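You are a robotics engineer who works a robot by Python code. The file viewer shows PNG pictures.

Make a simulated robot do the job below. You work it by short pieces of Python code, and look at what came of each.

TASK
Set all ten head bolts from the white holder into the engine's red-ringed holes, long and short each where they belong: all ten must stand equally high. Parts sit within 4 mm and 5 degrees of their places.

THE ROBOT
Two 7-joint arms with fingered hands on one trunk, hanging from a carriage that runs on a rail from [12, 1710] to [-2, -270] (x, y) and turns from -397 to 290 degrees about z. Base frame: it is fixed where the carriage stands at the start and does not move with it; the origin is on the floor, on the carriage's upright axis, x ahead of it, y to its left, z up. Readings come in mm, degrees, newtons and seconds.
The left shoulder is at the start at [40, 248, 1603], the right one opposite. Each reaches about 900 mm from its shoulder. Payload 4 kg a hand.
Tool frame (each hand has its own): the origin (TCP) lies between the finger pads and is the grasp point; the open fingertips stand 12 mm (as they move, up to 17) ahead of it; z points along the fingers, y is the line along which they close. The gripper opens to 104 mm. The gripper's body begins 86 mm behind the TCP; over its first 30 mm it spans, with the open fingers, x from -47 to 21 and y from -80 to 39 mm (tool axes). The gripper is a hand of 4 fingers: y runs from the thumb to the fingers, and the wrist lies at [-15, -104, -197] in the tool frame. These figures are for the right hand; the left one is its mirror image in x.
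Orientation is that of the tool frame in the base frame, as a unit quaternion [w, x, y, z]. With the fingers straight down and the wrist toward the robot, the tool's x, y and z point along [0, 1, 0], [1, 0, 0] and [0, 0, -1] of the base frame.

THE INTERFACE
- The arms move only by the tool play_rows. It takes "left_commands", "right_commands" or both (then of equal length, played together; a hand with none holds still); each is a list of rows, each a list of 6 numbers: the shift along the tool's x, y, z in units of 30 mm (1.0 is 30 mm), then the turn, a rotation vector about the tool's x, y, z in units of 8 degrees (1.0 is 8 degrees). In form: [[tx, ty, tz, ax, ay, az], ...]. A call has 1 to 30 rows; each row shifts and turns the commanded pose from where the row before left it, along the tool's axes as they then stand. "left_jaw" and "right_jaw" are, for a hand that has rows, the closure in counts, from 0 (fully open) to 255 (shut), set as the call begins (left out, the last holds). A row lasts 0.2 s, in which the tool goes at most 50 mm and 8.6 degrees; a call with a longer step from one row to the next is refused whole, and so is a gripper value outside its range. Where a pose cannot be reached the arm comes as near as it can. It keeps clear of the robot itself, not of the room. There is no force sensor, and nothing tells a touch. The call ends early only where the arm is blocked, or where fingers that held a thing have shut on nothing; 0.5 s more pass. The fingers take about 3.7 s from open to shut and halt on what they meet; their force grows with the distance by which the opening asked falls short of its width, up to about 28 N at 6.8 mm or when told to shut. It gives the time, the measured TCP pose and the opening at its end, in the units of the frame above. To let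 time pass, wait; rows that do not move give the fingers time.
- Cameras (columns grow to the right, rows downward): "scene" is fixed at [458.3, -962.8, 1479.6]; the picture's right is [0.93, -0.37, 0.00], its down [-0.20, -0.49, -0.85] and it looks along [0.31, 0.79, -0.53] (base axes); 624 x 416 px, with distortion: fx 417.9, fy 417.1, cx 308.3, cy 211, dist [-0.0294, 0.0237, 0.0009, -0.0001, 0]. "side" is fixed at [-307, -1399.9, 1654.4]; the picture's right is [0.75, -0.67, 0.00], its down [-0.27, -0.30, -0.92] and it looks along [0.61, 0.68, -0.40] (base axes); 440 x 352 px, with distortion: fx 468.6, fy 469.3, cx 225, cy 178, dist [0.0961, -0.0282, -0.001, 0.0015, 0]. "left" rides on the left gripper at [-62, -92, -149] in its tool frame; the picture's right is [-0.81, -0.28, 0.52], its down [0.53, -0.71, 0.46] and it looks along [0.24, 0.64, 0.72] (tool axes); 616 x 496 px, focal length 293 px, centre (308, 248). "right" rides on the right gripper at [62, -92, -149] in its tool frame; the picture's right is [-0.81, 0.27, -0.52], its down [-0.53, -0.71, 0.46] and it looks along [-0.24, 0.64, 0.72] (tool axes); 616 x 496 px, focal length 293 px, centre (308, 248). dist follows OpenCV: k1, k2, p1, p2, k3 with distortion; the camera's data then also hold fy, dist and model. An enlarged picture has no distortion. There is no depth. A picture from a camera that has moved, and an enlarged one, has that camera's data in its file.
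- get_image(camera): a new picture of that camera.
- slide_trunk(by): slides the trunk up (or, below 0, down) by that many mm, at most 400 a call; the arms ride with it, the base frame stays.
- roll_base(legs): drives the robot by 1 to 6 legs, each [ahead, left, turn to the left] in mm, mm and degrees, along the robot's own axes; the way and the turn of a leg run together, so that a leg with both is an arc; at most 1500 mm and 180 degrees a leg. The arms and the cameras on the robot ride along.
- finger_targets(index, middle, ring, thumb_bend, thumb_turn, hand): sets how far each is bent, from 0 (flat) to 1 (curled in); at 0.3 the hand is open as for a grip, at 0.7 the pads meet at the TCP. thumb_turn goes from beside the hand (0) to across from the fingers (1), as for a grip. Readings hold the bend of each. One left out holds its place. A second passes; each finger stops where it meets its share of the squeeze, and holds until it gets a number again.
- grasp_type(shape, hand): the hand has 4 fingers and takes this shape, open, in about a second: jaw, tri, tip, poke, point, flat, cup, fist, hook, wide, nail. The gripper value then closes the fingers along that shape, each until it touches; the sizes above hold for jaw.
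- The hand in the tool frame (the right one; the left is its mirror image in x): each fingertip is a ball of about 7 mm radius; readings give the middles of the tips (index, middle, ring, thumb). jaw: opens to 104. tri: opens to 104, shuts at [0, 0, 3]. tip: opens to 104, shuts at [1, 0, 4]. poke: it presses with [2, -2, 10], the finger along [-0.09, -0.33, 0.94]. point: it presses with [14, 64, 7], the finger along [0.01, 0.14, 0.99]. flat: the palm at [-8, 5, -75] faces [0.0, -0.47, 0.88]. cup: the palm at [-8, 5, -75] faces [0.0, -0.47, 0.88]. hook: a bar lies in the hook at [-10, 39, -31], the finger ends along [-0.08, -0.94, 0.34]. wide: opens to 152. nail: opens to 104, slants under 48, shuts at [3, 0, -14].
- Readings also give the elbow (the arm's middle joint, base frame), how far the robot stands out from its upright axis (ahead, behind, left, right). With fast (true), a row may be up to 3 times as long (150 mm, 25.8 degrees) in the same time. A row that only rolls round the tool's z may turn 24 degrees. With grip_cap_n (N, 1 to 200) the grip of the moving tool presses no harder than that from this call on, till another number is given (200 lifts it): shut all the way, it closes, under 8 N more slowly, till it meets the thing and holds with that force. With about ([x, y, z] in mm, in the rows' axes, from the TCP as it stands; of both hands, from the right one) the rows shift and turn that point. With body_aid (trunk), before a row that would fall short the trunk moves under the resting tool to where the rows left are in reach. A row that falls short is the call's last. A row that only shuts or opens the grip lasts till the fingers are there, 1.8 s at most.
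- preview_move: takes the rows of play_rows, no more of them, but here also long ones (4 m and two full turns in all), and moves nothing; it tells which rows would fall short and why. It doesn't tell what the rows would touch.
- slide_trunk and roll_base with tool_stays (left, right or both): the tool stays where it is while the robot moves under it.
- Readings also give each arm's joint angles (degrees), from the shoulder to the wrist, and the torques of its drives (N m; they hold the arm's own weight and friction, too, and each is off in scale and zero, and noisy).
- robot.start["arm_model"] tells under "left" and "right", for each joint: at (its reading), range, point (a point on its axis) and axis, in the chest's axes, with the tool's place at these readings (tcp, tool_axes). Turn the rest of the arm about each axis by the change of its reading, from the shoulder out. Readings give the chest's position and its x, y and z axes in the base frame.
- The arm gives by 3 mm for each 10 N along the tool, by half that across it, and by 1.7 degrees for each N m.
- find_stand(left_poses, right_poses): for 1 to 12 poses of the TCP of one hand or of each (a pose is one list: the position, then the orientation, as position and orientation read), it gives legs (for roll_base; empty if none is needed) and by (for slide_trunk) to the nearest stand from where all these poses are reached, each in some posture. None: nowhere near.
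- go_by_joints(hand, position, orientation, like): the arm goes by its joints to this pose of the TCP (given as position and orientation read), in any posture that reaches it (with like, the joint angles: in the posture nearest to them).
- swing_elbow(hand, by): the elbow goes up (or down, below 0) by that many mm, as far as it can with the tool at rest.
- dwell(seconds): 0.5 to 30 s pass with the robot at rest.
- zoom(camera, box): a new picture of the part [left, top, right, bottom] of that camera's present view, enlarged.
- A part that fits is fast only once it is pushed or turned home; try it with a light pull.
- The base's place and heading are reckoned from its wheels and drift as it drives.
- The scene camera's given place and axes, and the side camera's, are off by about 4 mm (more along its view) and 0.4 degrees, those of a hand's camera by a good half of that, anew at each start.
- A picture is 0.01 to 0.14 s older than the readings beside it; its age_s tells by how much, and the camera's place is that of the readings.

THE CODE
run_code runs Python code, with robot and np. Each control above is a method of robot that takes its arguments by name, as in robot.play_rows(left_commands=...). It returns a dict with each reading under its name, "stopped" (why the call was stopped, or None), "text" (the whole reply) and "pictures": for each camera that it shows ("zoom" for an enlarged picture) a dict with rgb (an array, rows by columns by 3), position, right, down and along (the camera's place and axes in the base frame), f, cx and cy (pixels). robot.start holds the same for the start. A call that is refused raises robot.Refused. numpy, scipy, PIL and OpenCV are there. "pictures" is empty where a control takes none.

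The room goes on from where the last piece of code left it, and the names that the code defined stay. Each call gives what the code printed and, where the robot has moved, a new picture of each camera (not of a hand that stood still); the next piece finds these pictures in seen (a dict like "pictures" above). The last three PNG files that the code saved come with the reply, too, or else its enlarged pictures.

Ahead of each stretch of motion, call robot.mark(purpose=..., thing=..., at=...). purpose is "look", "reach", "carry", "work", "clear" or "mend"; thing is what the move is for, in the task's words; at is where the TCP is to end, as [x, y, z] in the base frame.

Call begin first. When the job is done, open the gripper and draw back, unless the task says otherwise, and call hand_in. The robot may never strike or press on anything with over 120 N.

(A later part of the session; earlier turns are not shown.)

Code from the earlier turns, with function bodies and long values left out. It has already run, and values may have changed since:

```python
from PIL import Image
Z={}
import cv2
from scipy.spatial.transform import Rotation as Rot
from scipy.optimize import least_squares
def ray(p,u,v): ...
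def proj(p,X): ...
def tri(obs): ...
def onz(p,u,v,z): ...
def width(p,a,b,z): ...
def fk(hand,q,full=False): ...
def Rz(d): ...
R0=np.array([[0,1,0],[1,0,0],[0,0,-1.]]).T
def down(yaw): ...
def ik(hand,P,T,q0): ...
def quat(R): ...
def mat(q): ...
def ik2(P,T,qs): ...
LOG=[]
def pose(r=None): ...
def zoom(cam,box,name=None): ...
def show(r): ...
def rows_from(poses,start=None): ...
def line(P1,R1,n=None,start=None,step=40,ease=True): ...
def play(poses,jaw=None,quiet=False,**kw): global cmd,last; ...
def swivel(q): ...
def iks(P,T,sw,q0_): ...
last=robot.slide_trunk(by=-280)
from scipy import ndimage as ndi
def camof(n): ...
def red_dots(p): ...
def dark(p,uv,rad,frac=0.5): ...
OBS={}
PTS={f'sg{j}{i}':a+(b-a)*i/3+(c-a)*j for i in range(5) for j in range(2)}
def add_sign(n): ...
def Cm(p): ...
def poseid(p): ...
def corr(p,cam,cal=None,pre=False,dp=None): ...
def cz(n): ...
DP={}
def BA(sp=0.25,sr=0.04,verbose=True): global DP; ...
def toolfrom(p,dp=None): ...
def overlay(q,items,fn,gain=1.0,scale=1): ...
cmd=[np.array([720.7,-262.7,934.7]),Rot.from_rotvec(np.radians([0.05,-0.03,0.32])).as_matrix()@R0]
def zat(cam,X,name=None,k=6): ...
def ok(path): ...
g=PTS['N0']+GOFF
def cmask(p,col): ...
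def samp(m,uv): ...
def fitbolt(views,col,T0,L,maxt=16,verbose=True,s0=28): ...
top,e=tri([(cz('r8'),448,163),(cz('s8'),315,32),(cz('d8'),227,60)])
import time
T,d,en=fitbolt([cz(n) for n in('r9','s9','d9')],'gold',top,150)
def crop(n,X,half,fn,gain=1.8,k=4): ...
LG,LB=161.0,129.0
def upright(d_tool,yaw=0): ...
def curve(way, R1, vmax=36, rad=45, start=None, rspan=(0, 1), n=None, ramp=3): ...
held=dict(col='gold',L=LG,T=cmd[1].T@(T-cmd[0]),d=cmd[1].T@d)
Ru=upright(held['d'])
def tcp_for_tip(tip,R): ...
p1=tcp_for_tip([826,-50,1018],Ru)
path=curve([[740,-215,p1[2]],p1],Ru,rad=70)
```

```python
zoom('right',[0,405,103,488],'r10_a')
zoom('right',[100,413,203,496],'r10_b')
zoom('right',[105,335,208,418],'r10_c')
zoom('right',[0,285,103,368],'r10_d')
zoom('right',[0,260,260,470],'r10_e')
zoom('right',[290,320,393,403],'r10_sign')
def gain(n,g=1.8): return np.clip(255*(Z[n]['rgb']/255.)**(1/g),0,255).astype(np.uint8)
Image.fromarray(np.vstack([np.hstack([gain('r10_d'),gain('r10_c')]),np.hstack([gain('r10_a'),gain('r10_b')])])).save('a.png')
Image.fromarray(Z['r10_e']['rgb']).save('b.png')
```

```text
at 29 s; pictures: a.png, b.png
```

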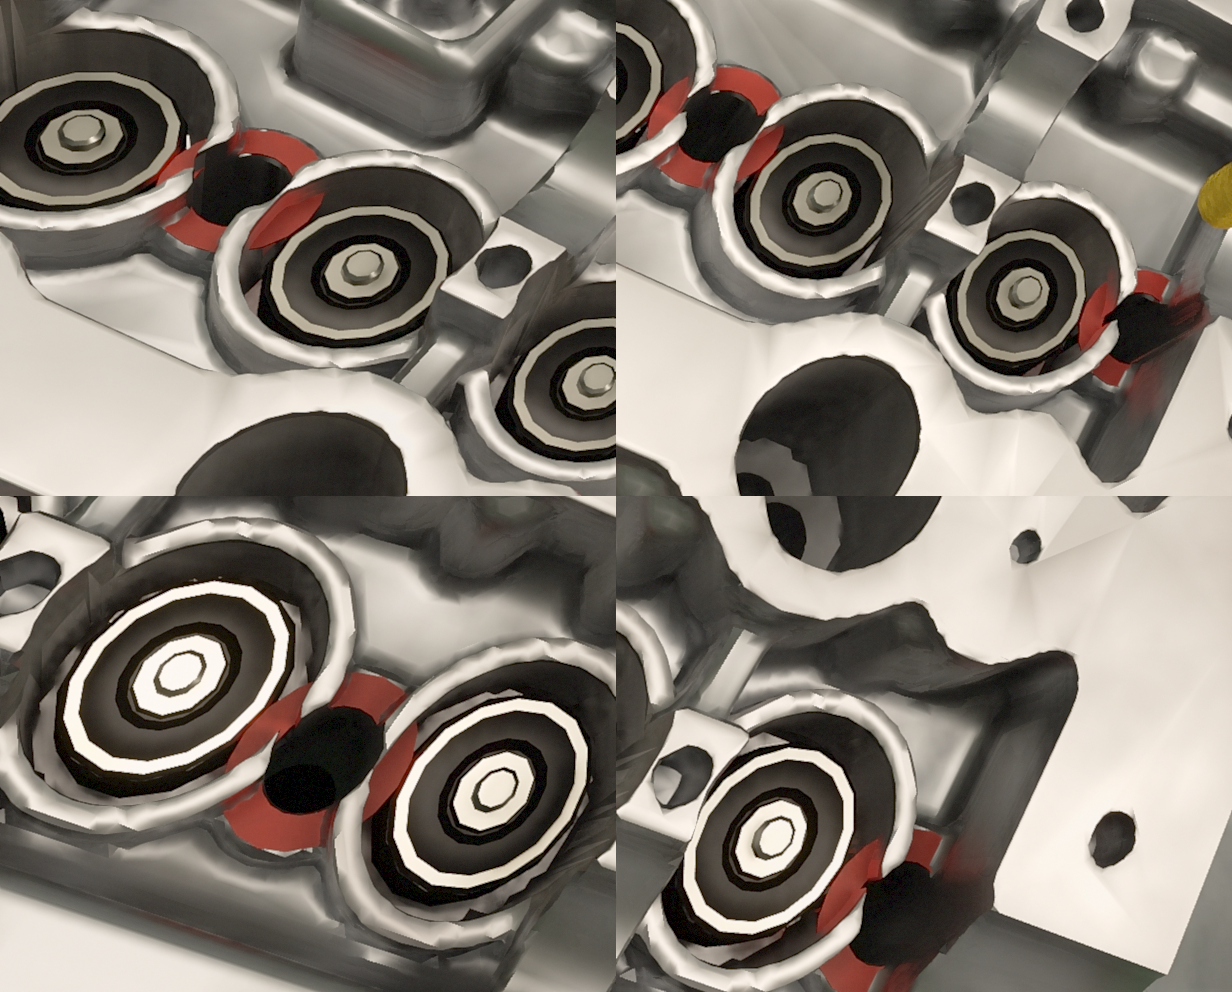

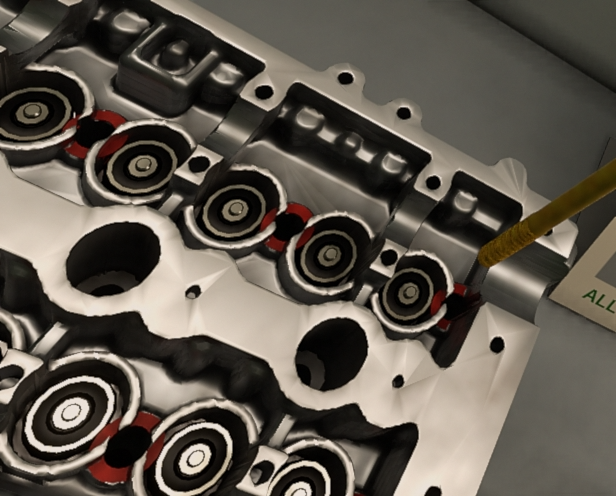

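```python
def enh(n,c,half=100,k=4,hi=12):
    im=Z[n]['rgb'].astype(np.float32).mean(2);im=np.pad(im,half)[c[1]:c[1]+2*half,c[0]:c[0]+2*half]
    im=cv2.GaussianBlur(im,(0,0),1.2);return cv2.resize(np.clip(im/hi*255,0,255).astype(np.uint8),None,fx=k,fy=k,interpolation=cv2.INTER_CUBIC)
print(Z['r10_a']['rgb'][290:294,295:299].mean((0,1)),Z['r10_a']['rgb'][240:244,340:344].mean((0,1)))
Image.fromarray(np.hstack([enh('r10_a',(322,265),k=3),enh('r10_b',(295,415),k=3)])).save('a.png')
print(cz('r10_a')['position'])
```

```text
[0.25 0.44 0.38] [2.06 1.38 1.  ]
[ 709.57   23.29 1310.65]
at 29 s; pictures: a.png
```

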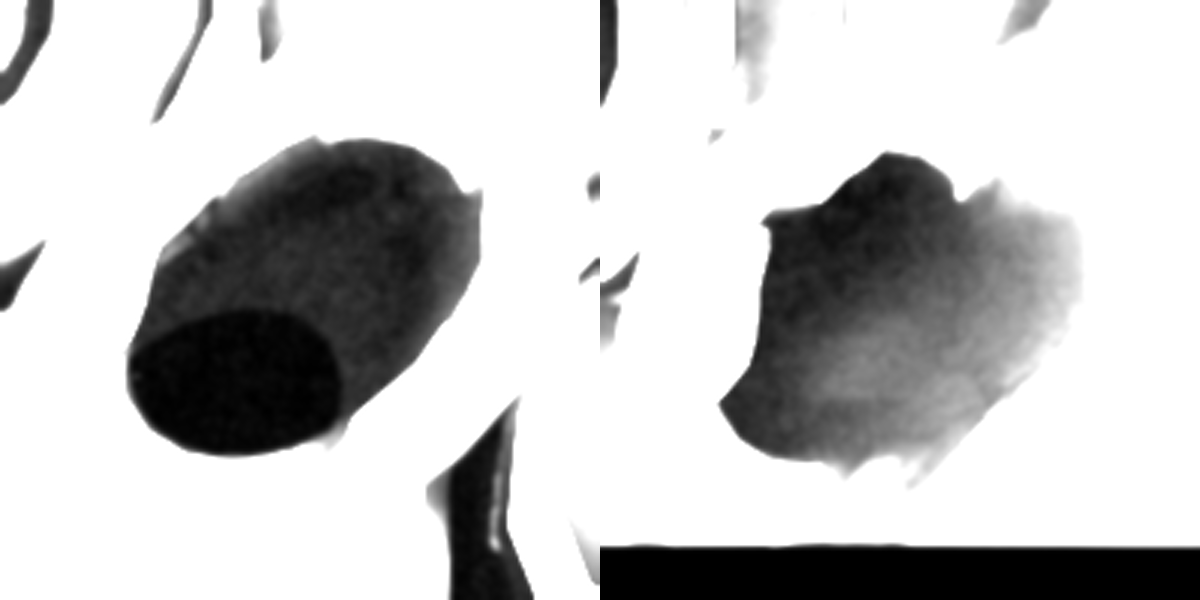

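```python
def rect(q,x0,x1,y0,y1,z,res):
    # picture: up = +x, right = -y
    xs=np.arange(x1,x0,-res);ys=np.arange(y1,y0,-res);Y,X=np.meshgrid(ys,xs)
    uv=proj(q,np.stack([X.ravel(),Y.ravel(),np.full(X.size,z)],1)).reshape(*X.shape,2).astype(np.float32)
    return cv2.remap(q['rgb'],uv[...,0],uv[...,1],cv2.INTER_LINEAR,borderValue=(0,90,0)),xs,ys
def top_hole(q,X,rad=6.5):
    uv=proj(q,X)
    h,w=q['rgb'].shape[:2]
    if not(10<uv[0]<w-10 and 10<uv[1]<h-10): return None
    im,xs,ys=rect(q,X[0]-rad,X[0]+rad,X[1]-rad,X[1]+rad,X[2],0.1);g=im.astype(float).mean(2)
    n=len(xs);c=np.array([n/2,n/2]);th=np.linspace(0,2*np.pi,48,endpoint=False);U=np.stack([np.cos(th),np.sin(th)],1)
    yy,xx=np.mgrid[-36:37,-36:37];rr=np.hypot(xx,yy);K=((rr>28)&(rr<34))/((rr>28)&(rr<34)).sum()-(rr<23)/(rr<23).sum()
    sc=cv2.filter2D(g,-1,K)[36:-36,36:-36];i,j=np.unravel_index(sc.argmax(),sc.shape);c=np.array([j+36.,i+36.])
    if sc.max()<20: return None
    r=np.arange(15,35,0.25);P=[]
    for u in U:
        pr=samp(g,c+r[:,None]*u);gr=np.gradient(ndi.gaussian_filter1d(pr,3));k=gr.argmax()
        if 3<k<len(r)-4: P.append(c+r[k]*u)
    P=np.array(P)
    if len(P)<36: return None
    s=least_squares(lambda x:np.linalg.norm(P-x[:2],axis=1)-x[2],np.r_[c,26],loss='soft_l1')
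    if np.sqrt(np.mean(s.fun**2))>1.8 or not 22<s.x[2]<31: return None
    return proj(q,[xs[0]-s.x[1]*0.1,ys[0]-s.x[0]*0.1,X[2]])
q=cz('r10_e')
for k,uv in dict(t1=(433,182),t2=(390,257),t3=(264,92),t4=(199,163),t5=(345,78),t6=(404,113),t7=(262,472),t8=(6,378)).items(): PTS[k]=onz(q,*uv,988.5)
def add_top(n):
    q=cz(n);c=0
    for k in PTS:
        if k[0] in 'th' and k[1].isdigit():
            uv=top_hole(q,PTS[k])
            if uv is not None: OBS[(n,k)]=(uv,0.6);c+=1
    return c
def add_sign(n):
    q=cz(n)
    for d in red_dots(Z[n]):
        ks=[k for k in PTS if k.startswith('sg')]
        e=[np.linalg.norm(proj(q,PTS[k])-d) for k in ks]
        if min(e)<20: OBS[(n,ks[int(np.argmin(e))])]=(d,0.4)
for n in ['r10_a','r10_b','r10_c','r10_d','r10_e','r10','s10','s_eng6','l_eng6','l_eng','r1_eng','r2_eng','r3_eng']: print(n,add_top(n))
add_sign('r10_sign');add_sign('r10')
OBS[('r5_tips','N0')]=(np.array([309,248.]),1.2);OBS[('r5_tips','c0')]=(np.array([92,61.]),1.2)
BA(sp=0.5,sr=0.12,verbose=False)
for k in DP: print(DP[k])
for k in PTS:
    if k[0] in 'thN': print(k,PTS[k])
ims=[]
for n,c in [('r10_a',(740,25)),('l_eng6',(740,25)),('r10_b',(740,-55)),('l_eng6',(740,-55)),('r10_c',(823,25)),('r10_c',(823,-55)),('r10_d',(823,105)),('r3_eng',(823,25))]:
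    im=rect(cz(n),c[0]-18,c[0]+18,c[1]-18,c[1]+18,960,0.12)[0];im=np.clip(255*(im/255.)**(1/2.2),0,255).astype(np.uint8);im[150,::3]=(0,255,255);im[::3,150]=(0,255,255);ims.append(im)
Image.fromarray(np.vstack([np.hstack(ims[:4]),np.hstack(ims[4:])])).save('a.png')
```

```text
r10_a 0
r10_b 0
r10_c 0
r10_d 0
r10_e 3
r10 0
s10 0
s_eng6 0
l_eng6 0
l_eng 7
r1_eng 0
r2_eng 2
r3_eng 2
right [-0.75 -0.67  1.91  0.1  -0.05  0.06] sd [1.   0.94 1.34 0.08 0.09 0.08]
left [ 0.63 -0.81 -1.33 -0.05 -0.08 -0.14] sd [1.   0.99 1.4  0.08 0.08 0.08]
scene [-0.75 -0.76 -0.5  -0.32  0.08 -0.15] sd [1.57 1.6  1.58 0.09 0.09 0.08]
side [-2.13  1.21 -1.22 -0.1   0.04  0.15] sd [2.19 2.09 2.71 0.07 0.08 0.11]
base [ 0.94 -0.7  -0.04] [0.54 0.84 0.07] cost 39.577480891786145 477
[-0.25 -0.11  0.04  0.09 -0.03  0.07]
[ 0.41 -0.58  0.03 -0.07  0.12 -0.14]
[ 0.17  0.65 -0.54  0.17  0.03  0.08]
[ 0.01  0.39  0.11  0.02 -0.07  0.11]
[ 0.07 -0.19  0.06 -0.06 -0.   -0.03]
[-0.5   0.19  0.1  -0.04 -0.07  0.01]
[ 0.15 -0.2   0.08  0.   -0.03 -0.11]
N0 [ 721.72 -265.94  866.12]
N1 [ 721.18 -315.83  833.62]
N2 [ 720.84 -365.88  866.23]
N3 [ 720.49 -415.43  832.65]
N4 [ 720.4  -466.17  865.52]
h1 [700.27 -73.77 988.22]
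h2 [753.35 -74.1  988.07]
h3 [807.69 -74.4  987.88]
h4 [861.74 -74.84 987.88]
t1 [855.4  -16.09 988.5 ]
t2 [819.52 -16.4  988.5 ]
t3 [855.69  63.75 988.5 ]
t4 [820.01  64.2  988.5 ]
t5 [878.52  41.76 988.5 ]
t6 [877.51  11.54 988.5 ]
t7 [743.19 -15.69 988.5 ]
t8 [743.24  64.35 988.5 ]
at 29 s; pictures: a.png
```

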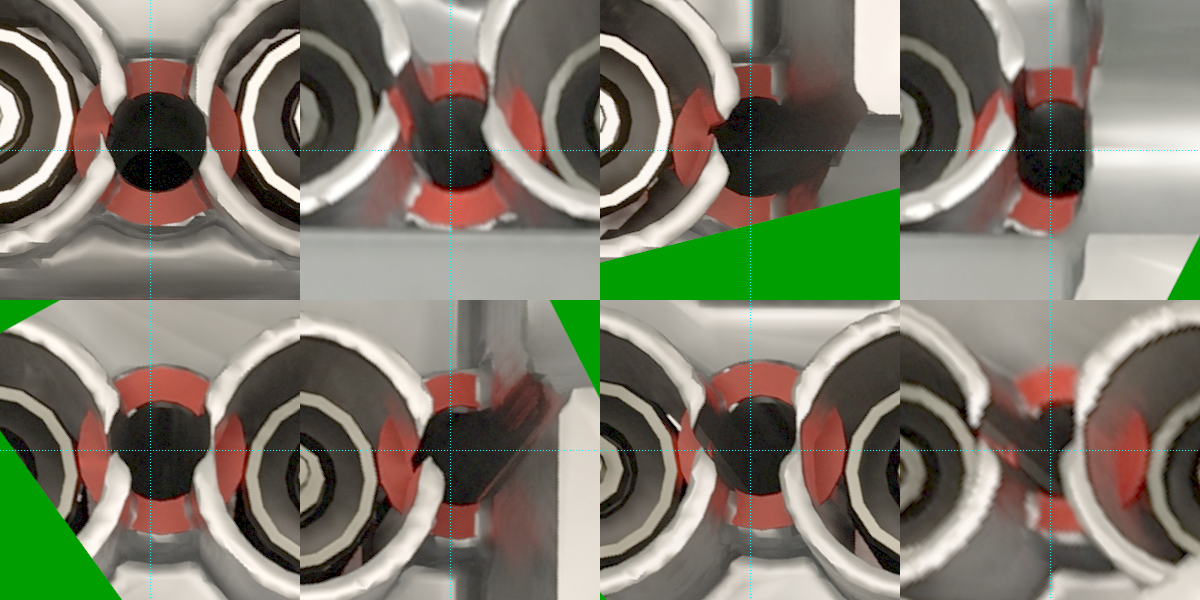

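```python
def top_hole(q,X,rad=6.5,dbg=False):
    uv=proj(q,X);h,w=q['rgb'].shape[:2]
    if not(10<uv[0]<w-10 and 10<uv[1]<h-10): return None
    im,xs,ys=rect(q,X[0]-rad,X[0]+rad,X[1]-rad,X[1]+rad,X[2],0.1);g=im.astype(float).mean(2)
    th=np.linspace(0,2*np.pi,48,endpoint=False);U=np.stack([np.cos(th),np.sin(th)],1)
    yy,xx=np.mgrid[-36:37,-36:37];rr=np.hypot(xx,yy);K=((rr>32)&(rr<37))/((rr>32)&(rr<37)).sum()-(rr<28)/(rr<28).sum()
    sc=cv2.filter2D(g,-1,K)[36:-36,36:-36];i,j=np.unravel_index(sc.argmax(),sc.shape);c=np.array([j+36.,i+36.])
    if sc.max()<20: return None
    r=np.arange(20,39,0.25);P=[]
    for u in U:
        pr=samp(g,c+r[:,None]*u);gr=np.gradient(ndi.gaussian_filter1d(pr,3));k=gr.argmax()
        if 3<k<len(r)-4: P.append(c+r[k]*u)
    P=np.array(P)
    if len(P)<36: return None
    s=least_squares(lambda x:np.linalg.norm(P-x[:2],axis=1)-x[2],np.r_[c,30],loss='soft_l1')
    if dbg: print(s.x,np.sqrt(np.mean(s.fun**2)))
    if np.sqrt(np.mean(s.fun**2))>2.2 or not 26<s.x[2]<35: return None
    return proj(q,[xs[0]-s.x[1]*0.1,ys[0]-s.x[0]*0.1,X[2]])
def ring(q,X,srch=4):
    uv=proj(q,X);h,w=q['rgb'].shape[:2]
    if not(15<uv[0]<w-15 and 15<uv[1]<h-15): return None
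    rad=11.5+srch;im,xs,ys=rect(q,X[0]-rad,X[0]+rad,X[1]-rad,X[1]+rad,X[2],0.1);im=im.astype(np.float32)
    red=np.clip((im[...,0]-1.8*im[...,1])/35,0,1)
    yy,xx=np.mgrid[-112:113,-112:113];rr=np.hypot(xx,yy)
    K=(((rr>92)&(rr<100))|((rr>60)&(rr<68))).astype(np.float32)-(((rr>=100)&(rr<108))|((rr>52)&(rr<=60)))
    sc=cv2.matchTemplate(red,K.astype(np.float32),cv2.TM_CCORR);i,j=np.unravel_index(sc.argmax(),sc.shape)
    qual=sc.max()/(K>0).sum()
    if qual<0.2: return None
    return np.array([xs[i+112],ys[j+112],X[2]]),qual
for n in ['r10_a','r10_b','r10_c','r10_d','r10_e','r10','s10','s_eng6','l_eng6','l_eng','r1_eng','r2_eng','r3_eng','d10']: print(n,add_top(n),end='; ')
for i in range(5):
    PTS[f'A{i}']=np.array([740.5+0.5*i,-56+80.3*i,960]);PTS[f'B{i}']=np.array([822.5+0.5*i,-56.5+80.3*i,960])
def add_rings(n):
    q=cz(n)
    for k in [a+str(i) for a in 'AB' for i in range(5)]:
        r=ring(q,PTS[k])
        if r: OBS[(n,k)]=(proj(q,r[0]),0.8);print(n,k,r[0],round(r[1],2))
for n in ['r10_a','r10_b','r10_c','r10_d','l_eng6','l_eng6b','r3_eng']: add_rings(n)
BA(sp=0.5,sr=0.12,verbose=False)
for k in DP: print(DP[k])
for k in PTS:
    if k[0] in 'thAB': print(k,PTS[k])
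P,R=toolfrom(Z['r10'],DP[poseid(Z['r10'])])
T,d,en=fitbolt([cz(n) for n in('r10','s10','d10')],'gold',P+R@held['T'],LG)
print(P-cmd[0],R.T@(T-P),np.degrees(R.T@d),held['T'],np.degrees(held['d']),T+LG*d,np.degrees(d))
print(swivel(last['right_joint angles']))
```

```text
r10_a 0; r10_b 1; r10_c 2; r10_d 0; r10_e 7; r10 1; s10 1; s_eng6 5; l_eng6 4; l_eng 8; r1_eng 8; r2_eng 7; r3_eng 8; d10 0; r10_a A1 [741.   24.2 960. ] 0.51
r10_b A0 [740.5 -55.6 960. ] 0.31
r10_c B0 [822.3 -56.1 960. ] 0.32
r10_c B1 [822.9  23.7 960. ] 0.5
r10_d B2 [823.5 103.6 960. ] 0.46
l_eng6 A0 [740.2 -55.5 960. ] 0.23
l_eng6 A1 [740.8  23.8 960. ] 0.4
l_eng6 B1 [822.8  23.8 960. ] 0.23
l_eng6b A4 [743.2 264.5 960. ] 0.35
r3_eng B1 [823.2  23.  960. ] 0.28
right [-0.69 -0.59  1.77  0.1  -0.04  0.05] sd [0.98 0.93 1.31 0.08 0.09 0.08]
left [ 0.58 -0.78 -1.32 -0.04 -0.04 -0.16] sd [0.98 0.97 1.35 0.08 0.07 0.08]
scene [-0.61 -0.47 -0.1  -0.31  0.07 -0.17] sd [1.53 1.54 1.56 0.08 0.09 0.08]
side [-2.07  1.2  -0.61 -0.1   0.03  0.13] sd [2.17 2.07 2.68 0.07 0.08 0.11]
base [ 0.86 -0.78 -0.02] [0.53 0.84 0.07] cost 43.440948305154066 543
[-0.22 -0.13 -0.    0.08 -0.03  0.07]
[ 0.31 -0.63 -0.04 -0.08  0.12 -0.13]
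[ 0.21  0.72 -0.59  0.16  0.04  0.08]
[ 0.03  0.37  0.19  0.02 -0.06  0.13]
[ 0.05 -0.22  0.07 -0.06 -0.01 -0.03]
[-0.62  0.21  0.15 -0.05 -0.07  0.03]
[ 0.25 -0.16  0.1   0.01 -0.03 -0.13]
h1 [700.04 -73.84 988.28]
h2 [753.2  -74.08 988.04]
h3 [807.27 -74.5  988.05]
h4 [861.25 -74.9  988.09]
t1 [855.72 -16.71 988.1 ]
t2 [819.72 -16.41 988.14]
t3 [855.69  63.75 988.5 ]
t4 [820.01  64.2  988.5 ]
t5 [878.52  41.76 988.5 ]
t6 [878.09  11.26 988.05]
t7 [743.54 -15.93 988.21]
t8 [743.24  64.35 988.5 ]
A0 [740.45 -55.7  959.59]
B0 [822.5 -56.5 960. ]
A1 [741.02  24.11 959.32]
B1 [823.16  23.65 959.27]
A2 [741.5 104.6 960. ]
B2 [823.5 104.1 960. ]
A3 [742.  184.9 960. ]
B3 [824.  184.4 960. ]
A4 [742.5 265.2 960. ]
B4 [824.5 264.7 960. ]
  n [50, 47, 50] res [-0.05, -0.23, 0.16] rms 0.19 w 7.7 ends [161.82 159.78 160.05]
[-1.16  0.23 -1.33] [-1.24  3.41  3.91] [ 4.39 -7.88 56.58] [-1.54  3.18  3.9 ] [ 3.56 -8.44 56.56] [ 825.85  -46.89 1016.67] [  0.28   0.92 -57.29]
82.37113125123739
at 29 s; pictures: none, as the robot has not moved
```

```python
held.update(T=R.T@(T-P),d=R.T@d)
robot.mark(purpose='look',thing="depths of the engine's red-ringed holes",at=tcp_for_tip([892,5,1018],cmd[1]).tolist())
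last=robot.swing_elbow(hand='right',by=-140);show(last);print(swivel(last['right_joint angles']),pose()[0]-cmd[0])
path=curve([tcp_for_tip([892,7,1018],cmd[1])],cmd[1])
if ok(path): play(path)
print(swivel(last['right_joint angles']))
def holeview(keys,tag,hi=10):
    ims=[]
    for k in keys:
        n=f'r{tag}_{k}';zat('right',PTS[k],n);q=cz(n);r=ring(q,PTS[k]);c=r[0] if r else PTS[k]
        off=c[:2]-q['position'][:2];print(k,c,'cam off',off,'visible depth',12*(q['position'][2]-c[2])/(np.linalg.norm(off)-6))
        im=rect(q,c[0]-12,c[0]+12,c[1]-12,c[1]+12,c[2],0.06)[0][:400,:400]
        a=np.clip(255*(im/255.)**(1/2.2),0,255).astype(np.uint8)
        b=np.clip(cv2.GaussianBlur(im.astype(np.float32).mean(2),(0,0),2.5)/hi*255,0,255).astype(np.uint8)
        ims.append(np.vstack([a,np.dstack([b]*3)]))
    Image.fromarray(np.hstack(ims)).save('holes.png')
for i in range(5):
    PTS[f'A{i}']=np.array([740.45+0.58*i,-55.8+80*i,959.4]);PTS[f'B{i}']=np.array([822.55+0.58*i,-56.35+80*i,959.4])
holeview(['B1','B2'],11)
```

```text
t 31.0 stopped None pos [819.6, -48.4, 1182.3] rot [-3.57 -8.6  -0.16] w 5.3
  tips [[9.1, 7.2, 4.1], [-9.6, 8.6, 2.1], [-24.9, -3.5, -65.6], [-0.2, -10.2, 1.5]] bend [0.69, 0.7, 1.0, 0.68, 1.0]
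  q [14.2, 57.0, 19.4, 100.6, 23.4, -93.5, 34.9] tau [8.26, 18.22, 7.83, 7.26, -0.36, 0.55, 0.2] elbow [473.2, -254.0, 1167.6] chest [0.5, 0.8, 1322.9]
43.44309763316168 [-2.69 -0.17  0.02]
t 32.3 stopped None pos [885.4, 6.9, 1181.0] rot [-3.65 -8.51 -0.16] w 4.6
  tips [[7.8, 7.3, 5.0], [-7.7, 7.7, 2.8], [-24.9, -3.5, -65.6], [0.2, -9.6, 2.8]] bend [0.69, 0.7, 1.0, 0.67, 1.0]
  q [38.8, 54.4, -1.8, 80.9, 18.9, -87.2, 33.1] tau [11.31, 13.9, 7.48, 8.83, -0.45, 0.56, 0.15] elbow [511.8, -187.9, 1194.4] chest [0.4, 1.0, 1322.9]
  meas-cmd [-1.08  0.76 -1.26] [-0.06 -0.04 -0.17]
40.90359049299405
B1 [824.23  25.25 959.4 ] cam off [ 48.16 -54.41] visible depth 63.13365851340665
B2 [824.81 105.25 959.4 ] cam off [48.74 25.59] visible depth 85.79463182152502
at 32 s; pictures: scene, right, side, holes.png
```

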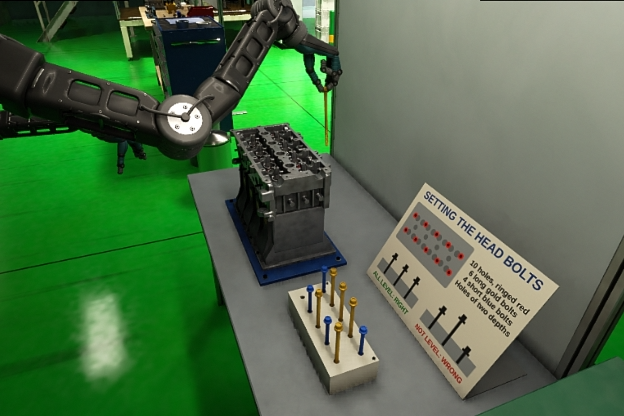

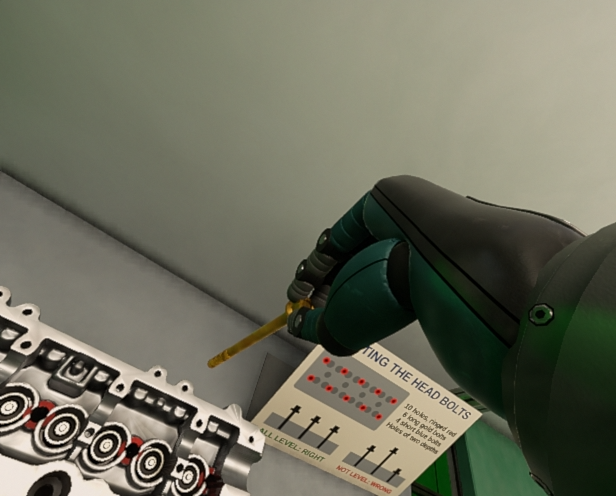

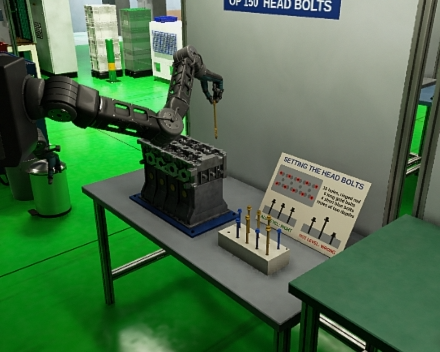

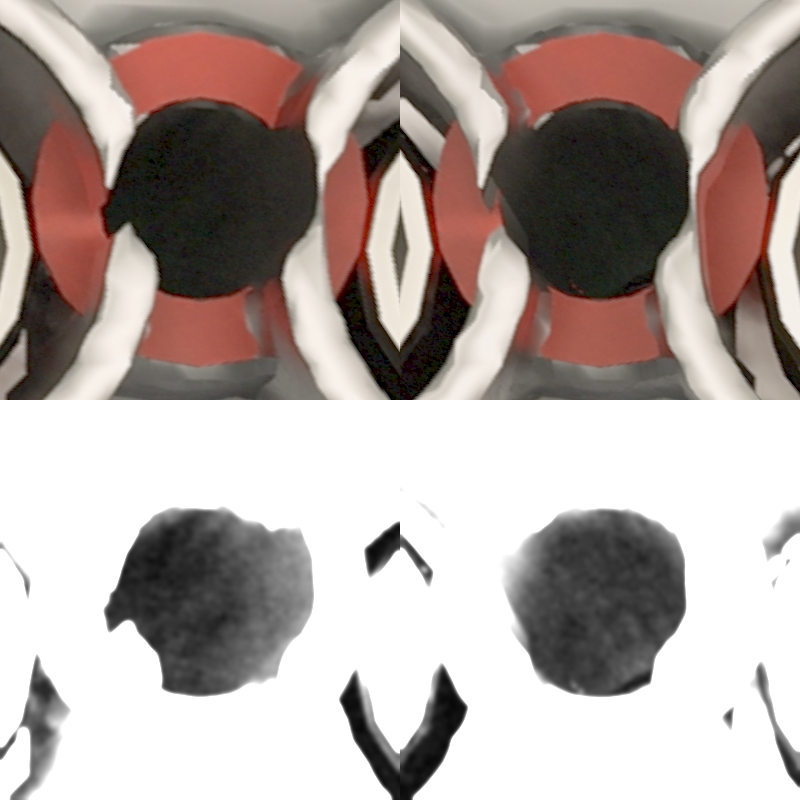

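```python
def measure(tag,cams=('right','scene'),verbose=True):
    ns=[]
    mid=cmd[0]+cmd[1]@(held['T']+held['d']*held['L']*0.5)
    for c in cams:
        n={'right':'r','scene':'s','side':'d'}[c]+str(tag);ns.append(n)
        if c=='right': zat(c,cmd[0]+cmd[1]@(held['T']+held['d']*held['L']*0.37),n,3.6)
        else: zat(c,mid,n)
    P,R=toolfrom(Z[ns[0]],DP.get(poseid(Z[ns[0]])))
    T,d,en=fitbolt([cz(n) for n in ns],held['col'],P+R@held['T'],held['L'])
    print('  tool-cmd',P-cmd[0],'inhand T',R.T@(T-P),'d',np.degrees(R.T@d)[:2],'| tip',T+held['L']*d,'lean',np.degrees(d)[:2])
    return T,d,en,P,R
T,d,en,P,R=measure(11)
Image.fromarray(np.hstack([crop('r10',toolfrom(Z['r10'])[0],90,None,k=3),crop('r11',P,90,None,k=3)])).save('c.png')
```

```text
n [50, 40] res [0.0, 0.01] rms 0.08 w 7.7 ends [160.6  160.38]
  tool-cmd [ 1.23  2.21 -1.38] inhand T [-1.3   1.44  3.63] d [ 3.54 -5.12] | tip [ 898.67    6.7  1016.84] lean [ 3.21 -0.05]
at 32 s; pictures: c.png
```

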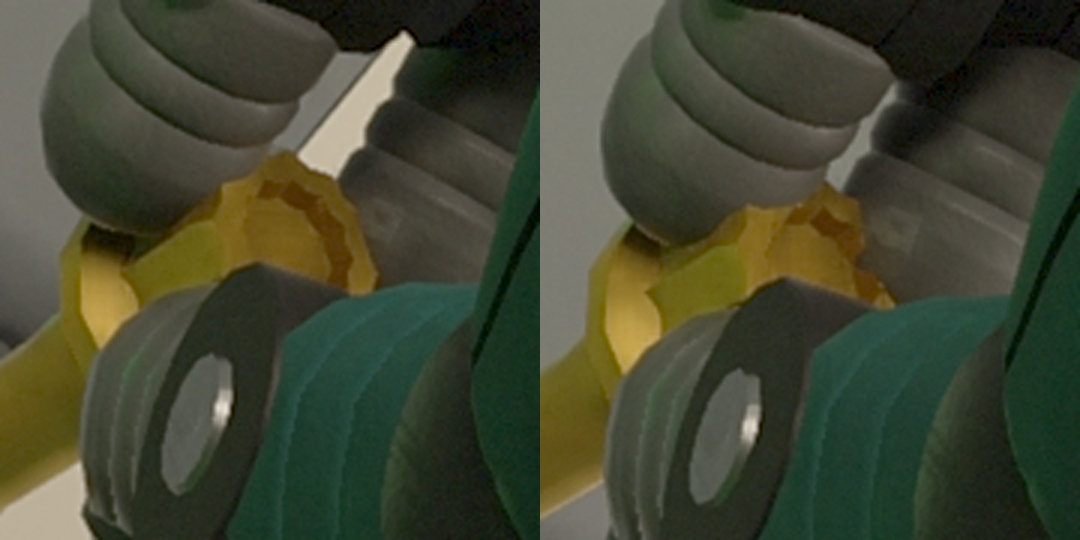

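```python
zat('scene',cmd[0],'s11t');zat('side',cmd[0],'d11t');zat('right',cmd[0]-[0,0,8],'r11t')
Image.fromarray(np.vstack([np.hstack([crop('s9',top-[0,0,8],50,None,k=6),crop('d9',top-[0,0,8],30,None,k=10)]),np.hstack([crop('s11t',T-[0,0,8],60,None,k=5,gain=2.2),crop('d11t',T-[0,0,8],30,None,k=10,gain=2.2)])])).save('c.png')
Image.fromarray(gain('r11t',2.2)).save('b.png')
for c,r in LOG: print(r['time_s'],r['right_gripper_width'],r['right_fingertips'])
```

```text
3.0 32.1 [[9.1, 23.5, 3.4], [-8.1, 23.2, 4.5], [-25.3, -6.2, -54.9], [0.6, -23.8, 2.7]]
21.3 23.0 [[8.8, 19.4, 3.8], [-9.9, 17.9, 4.1], [-25.3, -6.2, -54.9], [-0.1, -19.4, 3.5]]
22.4 3.3 [[10.3, 6.2, 5.6], [-9.1, 10.3, 4.0], [-25.3, -6.2, -54.9], [-0.7, -12.9, 2.8]]
23.7 4.9 [[10.5, 7.2, 4.1], [-8.7, 11.2, 4.1], [-25.5, -4.9, -64.5], [0.5, -10.1, 2.1]]
25.5 5.5 [[10.5, 7.2, 4.1], [-10.0, 9.8, 2.9], [-24.9, -3.5, -65.6], [0.3, -8.6, 1.7]]
28.6 5.6 [[10.5, 7.2, 4.1], [-10.0, 9.8, 2.9], [-24.9, -3.5, -65.6], [0.3, -8.6, 1.7]]
32.3 4.6 [[7.8, 7.3, 5.0], [-7.7, 7.7, 2.8], [-24.9, -3.5, -65.6], [0.2, -9.6, 2.8]]
at 32 s; pictures: c.png, b.png
```

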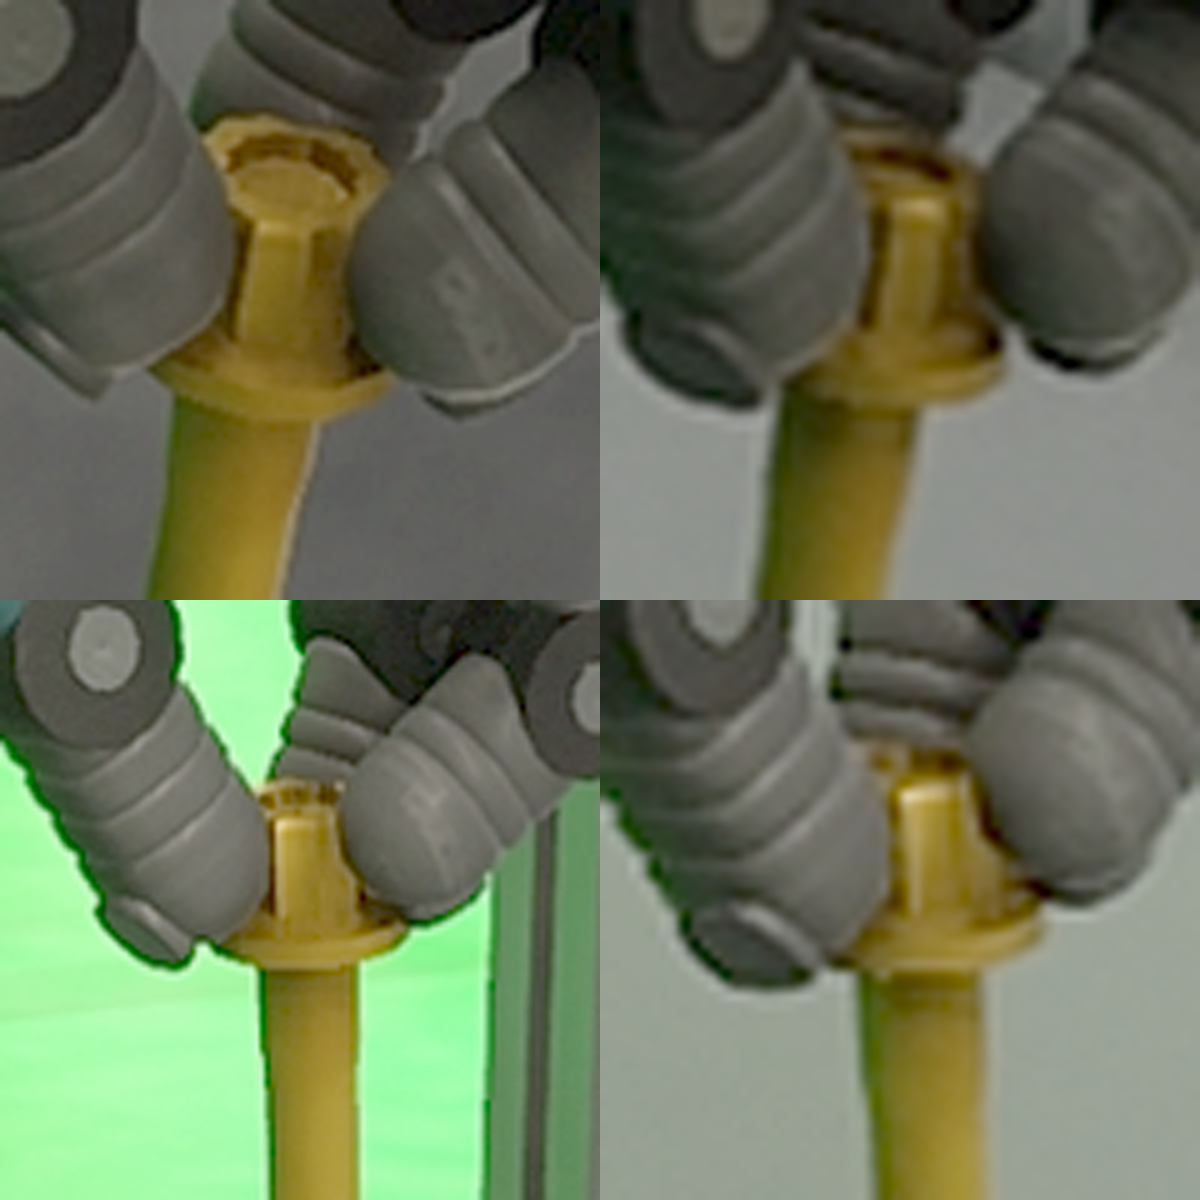

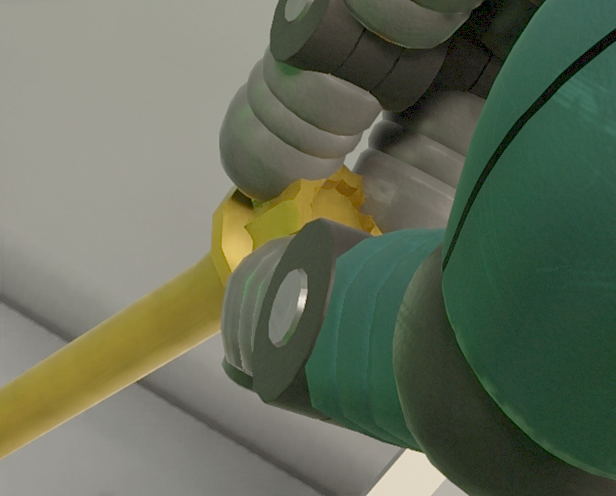

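```python
EY=Rz(-0.415)
for i in range(4):
    for j,dx in enumerate((-33.2,2.8,79.0,115.0)):
        X=np.array([740.45,-55.8,0])+EY@np.array([dx,39.95+80*i,988.1])
        if min(np.linalg.norm(X-PTS[k]) for k in PTS if k[0]=='t')>3: PTS[f't{i+1}{j}']=X
zoom('right',[0,330,206,496],'r11_e');zoom('right',[290,340,410,437],'r11_sign')
add_sign('r11_sign')
for n in ['r11_e','r11_B1','r11_B2','s_eng6','s10','s11','l_eng6','l_eng','r1_eng','r10_e','r10_d']: print(n,add_top(n),end='; ')
for n in ['r11_B1','r11_B2']: add_rings(n)
G0={k:PTS[k].copy() for k in PTS if k[0] in 'ABt'}
BA(sp=0.6,sr=0.12,verbose=False)
for k in G0:
    if np.abs(PTS[k]-G0[k]).max()>0: print(k,PTS[k],PTS[k]-G0[k])
for (n,k),(uv,s) in OBS.items():
    if n in('s_eng6','s10') and k[0]=='t': print(n,k,uv-proj(cz(n),PTS[k]))
print(DP[poseid(Z['r11'])])
T,d,en,P,R=measure(11)
```

```text
r11_e 5; r11_B1 1; r11_B2 0; s_eng6 8; s10 1; s11 2; l_eng6 5; l_eng 10; r1_eng 8; r10_e 7; r10_d 0; r11_B1 B1 [824.23  25.25 959.4 ] 0.5
r11_B2 B2 [824.81 105.25 959.4 ] 0.53
right [-0.49 -0.68  1.86  0.06 -0.02  0.03] sd [0.97 0.93 1.31 0.08 0.09 0.08]
left [ 0.41 -0.79 -1.19 -0.04 -0.01 -0.16] sd [0.98 0.97 1.35 0.08 0.07 0.08]
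scene [-0.55 -0.38 -0.7  -0.33  0.09 -0.16] sd [1.53 1.53 1.56 0.08 0.09 0.08]
side [-2.12  1.03 -1.51 -0.12  0.05  0.12] sd [2.17 2.06 2.7  0.07 0.08 0.11]
base [ 0.89 -0.6  -0.03] [0.57 0.82 0.07] cost 47.53376414420157 597
t1 [856.43 -16.67 987.41] [ 0.71  0.04 -0.69]
t2 [820.42 -16.34 987.39] [ 0.69  0.07 -0.74]
t5 [879.99  41.27 987.23] [ 1.47 -0.49 -1.27]
t6 [878.73  11.27 987.44] [ 0.63  0.01 -0.61]
t7 [744.04 -15.85 987.59] [ 0.5   0.08 -0.62]
A0 [740.85 -55.69 959.03] [ 0.4   0.11 -0.37]
A1 [741.47  24.26 958.68] [ 0.44  0.06 -0.72]
B1 [823.61  23.68 958.85] [ 0.48  0.03 -0.55]
B2 [824.14 103.81 959.33] [ 0.43  0.16 -0.07]
t10 [708.   -15.65 987.69] [ 0.46 -0.04 -0.41]
s10 t1 [0.31 0.22]
s_eng6 t6 [-0.01  0.13]
s_eng6 t1 [ 0.33 -0.05]
s_eng6 t10 [ 0.12 -0.12]
s_eng6 t30 [1.27 0.55]
[-0.91 -0.75  0.26 -0.06 -0.02 -0.02]
  n [50, 39] res [-0.0, 0.0] rms 0.08 w 7.7 ends [162.26 160.68]
  tool-cmd [ 0.35  1.29 -0.99] inhand T [-2.01  2.21  3.78] d [ 3.53 -5.18] | tip [ 898.45    4.84 1017.22] lean [ 3.17 -0.12]
at 32 s; pictures: 110_zoom.png, 112_zoom.png, 113_zoom.png
```

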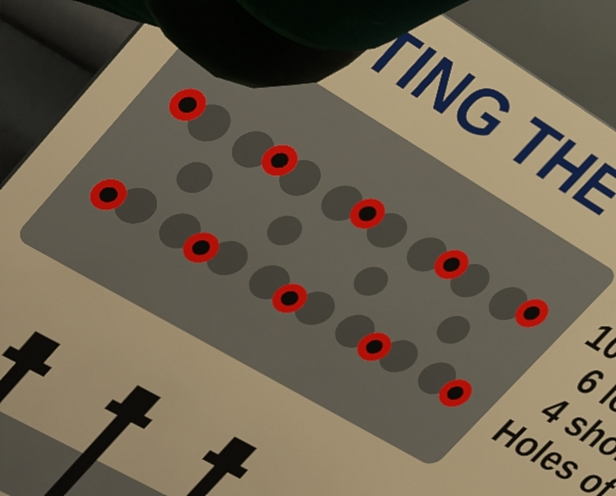

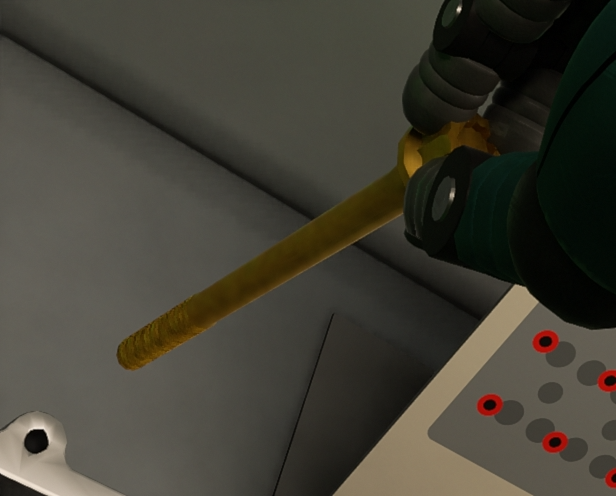

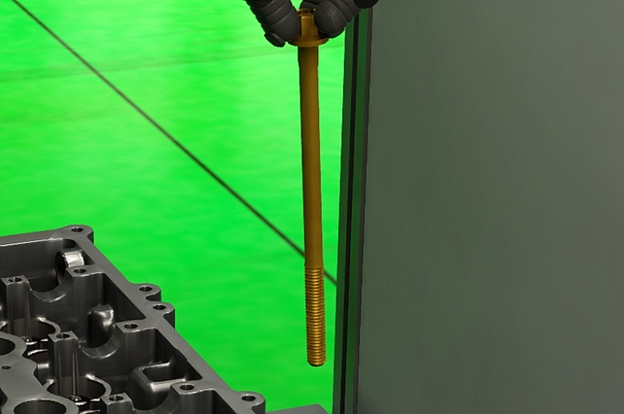

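```python
for k in G0:
    if np.abs(PTS[k]-G0[k]).max()==0: PTS[k]=PTS[k]+[0.5,0.06,0]
    if k[0]=='t': PTS[k][2]=987.5
for i in range(5):
    PTS[f'A{i}']=np.array([740.88+0.58*i,-55.72+80*i,958.9]);PTS[f'B{i}']=np.array([823.0+0.58*i,-56.3+80*i,958.9])
def relin(T,d):  # bolt in the commanded tool frame
    held.update(T=cmd[1].T@(T-cmd[0]),d=cmd[1].T@d)
relin(T,d)
def localize(names,verbose=True):
    pid=poseid(Z[names[0]]);DP[pid]=np.zeros(6)
    for it in range(2):
        ob=[]
        for n in names:
            q=cz(n)
            for k,X in PTS.items():
                if k[0] in 'AB':
                    r=ring(q,X)
                    if r and r[1]>0.27: ob.append((n,k,proj(q,r[0])))
                elif k[0] in 'th' and k[1].isdigit():
                    uv=top_hole(q,X)
                    if uv is not None: ob.append((n,k,uv))
        def f(x): return np.r_[np.concatenate([(onz(corr(Z[n],'right',dp=x),*uv,PTS[k][2])-PTS[k])[:2]/0.2 for n,k,uv in ob]),x/[.9,.9,.7,.12,.12,.12]]
        if not ob: print('  no landmarks');return
        s=least_squares(f,np.zeros(6),loss='soft_l1');DP[pid]=s.x
    if verbose: print('  loc',[o[1] for o in ob],s.x,'rms %.2f'%(0.2*np.sqrt(np.mean(s.fun[:-6]**2))))
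TAG=[11]
def look(hole,cams=('right','scene'),pic=True):
    TAG[0]+=1;t=TAG[0];H=PTS[hole]
    zat('right',H+[0,15,10],f'r{t}_e',3);zat('right',H+[0,0,12],f'r{t}_h')
    localize([f'r{t}_e',f'r{t}_h'])
    T,d,en,P,R=measure(t,cams)
    X=T+d*(H[2]-T[2])/d[2];print('  axis at ring - hole',(X-H)[:2],'tip above ring',T[2]+d[2]*held['L']-H[2])
    if pic:
        overlay(cz(f'r{t}_h'),[(H,0.6,(0,255,255)),(X,0.3,(255,0,255))],'tmp.jpg',1.7)
        a=np.array(Image.open('tmp.jpg'));b=gain(f'r{t}',1.7);c=np.zeros((496,624,3),np.uint8);s=gain(f's{t}',1.7);c[:s.shape[0]]=s
        Image.fromarray(np.hstack([a,b,c[:,160:470]])).save('look.png')
    return T,d,en
hole='B2';Ru=upright(held['d'])
pe=tcp_for_tip(PTS[hole]+[0,0,17],Ru)
robot.mark(purpose='carry',thing='long gold head bolt to a red-ringed hole',at=(pe-[0,0,95]).tolist())
path=curve([pe+[0,0,42],pe],Ru,vmax=26,rad=28,rspan=(0,0.7))
print([(p+R@(held['T']+LG*held['d'])).round(0).tolist() for p,R in path])
if ok(path):
    play(path)
    T,d,en=look(hole)
```

```text
[[895.0, 9.0, 1017.0], [887.0, 21.0, 1017.0], [873.0, 39.0, 1017.0], [857.0, 58.0, 1017.0], [842.0, 78.0, 1018.0], [829.0, 97.0, 1012.0], [824.0, 104.0, 993.0], [824.0, 104.0, 981.0], [824.0, 104.0, 976.0]]
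t 34.6 stopped None pos [819.6, 105.2, 1142.0] rot [-3.32 -5.27 -0.16] w 5.2
  tips [[8.1, 6.2, 4.5], [-8.5, 7.3, 3.6], [-24.9, -3.5, -65.6], [0.2, -10.4, 2.2]] bend [0.7, 0.7, 1.0, 0.67, 1.0]
  q [40.0, 44.9, -9.2, 87.0, 12.6, -95.0, 42.4] tau [13.07, 10.54, 7.51, 8.48, -0.42, 0.47, 0.17] elbow [497.7, -137.9, 1164.2] chest [0.4, 0.9, 1322.9]
  meas-cmd [-1.73  0.54  0.65] [ 0.14  0.03 -0.16]
  loc ['t3', 't4', 't5', 'B1', 'B2', 'B3', 't32', 't33', 't4', 'B2', 't32'] [ 0.24  0.38 -0.39  0.   -0.1  -0.01] rms 0.25
  n [48, 36] res [-0.01, -0.02] rms 0.15 w 8.0 ends [162.   159.24]
  tool-cmd [-0.65  1.22 -1.19] inhand T [-2.18  2.05  4.79] d [ 3.03 -5.29] | tip [823.11 102.73 974.71] lean [-0.02 -0.25]
  axis at ring - hole [-1.06 -1.04] tip above ring 15.81256168267987
at 35 s; pictures: scene, right, side, look.png
```

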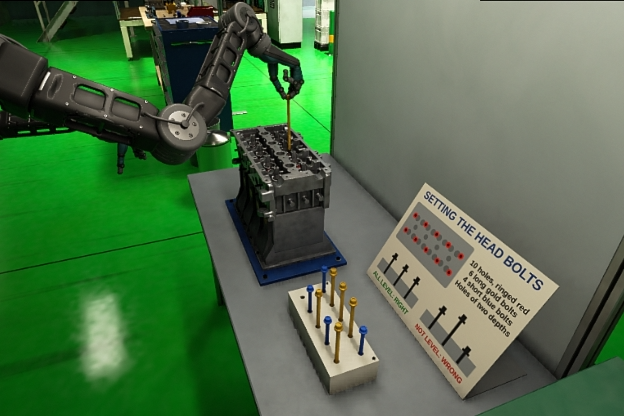

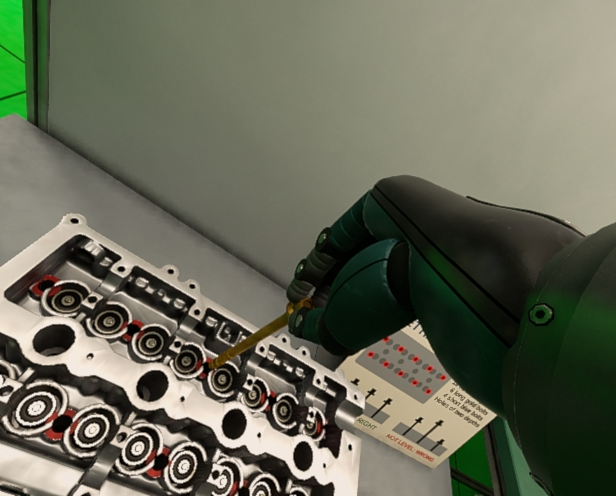

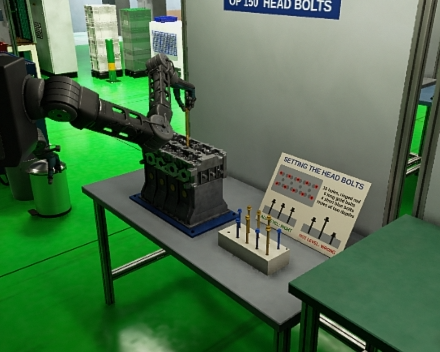

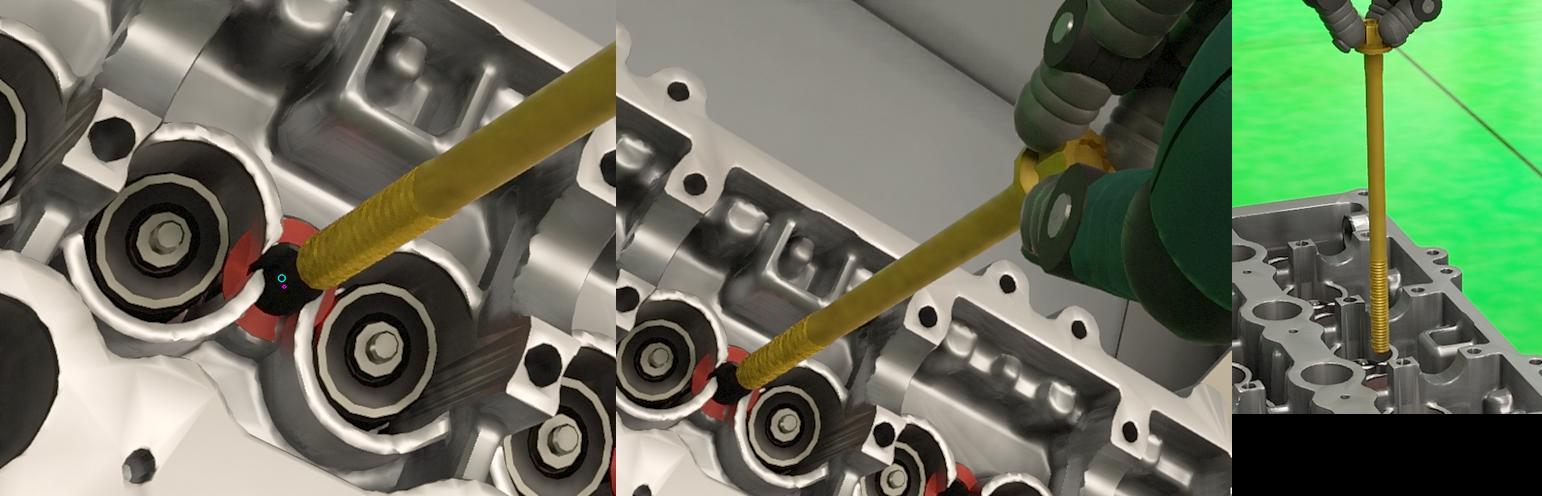

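```python
holeview(['A4','A3','A2'],12)
relin(T,d)
H=PTS[hole];Ru=cmd[1]
p1=tcp_for_tip(H+[0,0,9],Ru);p2=tcp_for_tip(H+[0,0,-18],Ru)
path=[(p1,Ru)]+line(p2,Ru,n=4,start=(p1,Ru),ease=False)
if ok(path):
    play(path)
    T,d,en=look(hole)
```

```text
A4 [743.2  264.28 958.9 ] cam off [26.89 87.87] visible depth 44.25212413221696
A3 [742.72 184.28 958.9 ] cam off [26.41  7.87] visible depth 176.29770243522324
A2 [742.14 104.28 958.9 ] cam off [ 25.83 -72.13] visible depth 53.82662199809441
t 35.9 stopped None pos [821.3, 105.4, 1108.1] rot [-3.32 -5.27 -0.16] w 5.2
  tips [[8.1, 6.2, 4.5], [-8.5, 7.3, 3.6], [-24.9, -3.5, -65.6], [0.2, -10.4, 2.2]] bend [0.7, 0.7, 1.0, 0.67, 1.0]
  q [36.7, 45.0, -9.7, 86.1, 12.5, -91.3, 44.6] tau [12.73, 11.56, 7.59, 9.21, -0.49, 0.47, 0.21] elbow [491.4, -146.7, 1156.2] chest [0.3, 0.9, 1323.4]
  meas-cmd [-1.09 -0.22  0.57] [ 0.14  0.03 -0.16]
  loc ['t3', 't4', 'B1', 'B2', 'B3', 't32', 't33', 't4', 'B2', 't32'] [ 0.65 -0.14 -1.12  0.03 -0.05 -0.06] rms 0.20
  n [46, 39] res [-0.02, -0.03] rms 0.17 w 7.9 ends [143.14 134.73]
  tool-cmd [ 0.71  0.74 -0.93] inhand T [-2.45  2.15  6.02] d [ 3.29 -5.41] | tip [825.36 103.39 939.97] lean [-0.15 -0.06]
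  axis at ring - hole [ 1.24 -0.29] tip above ring -18.934841812075092
at 36 s; pictures: scene, right, side, holes.png, look.png
```

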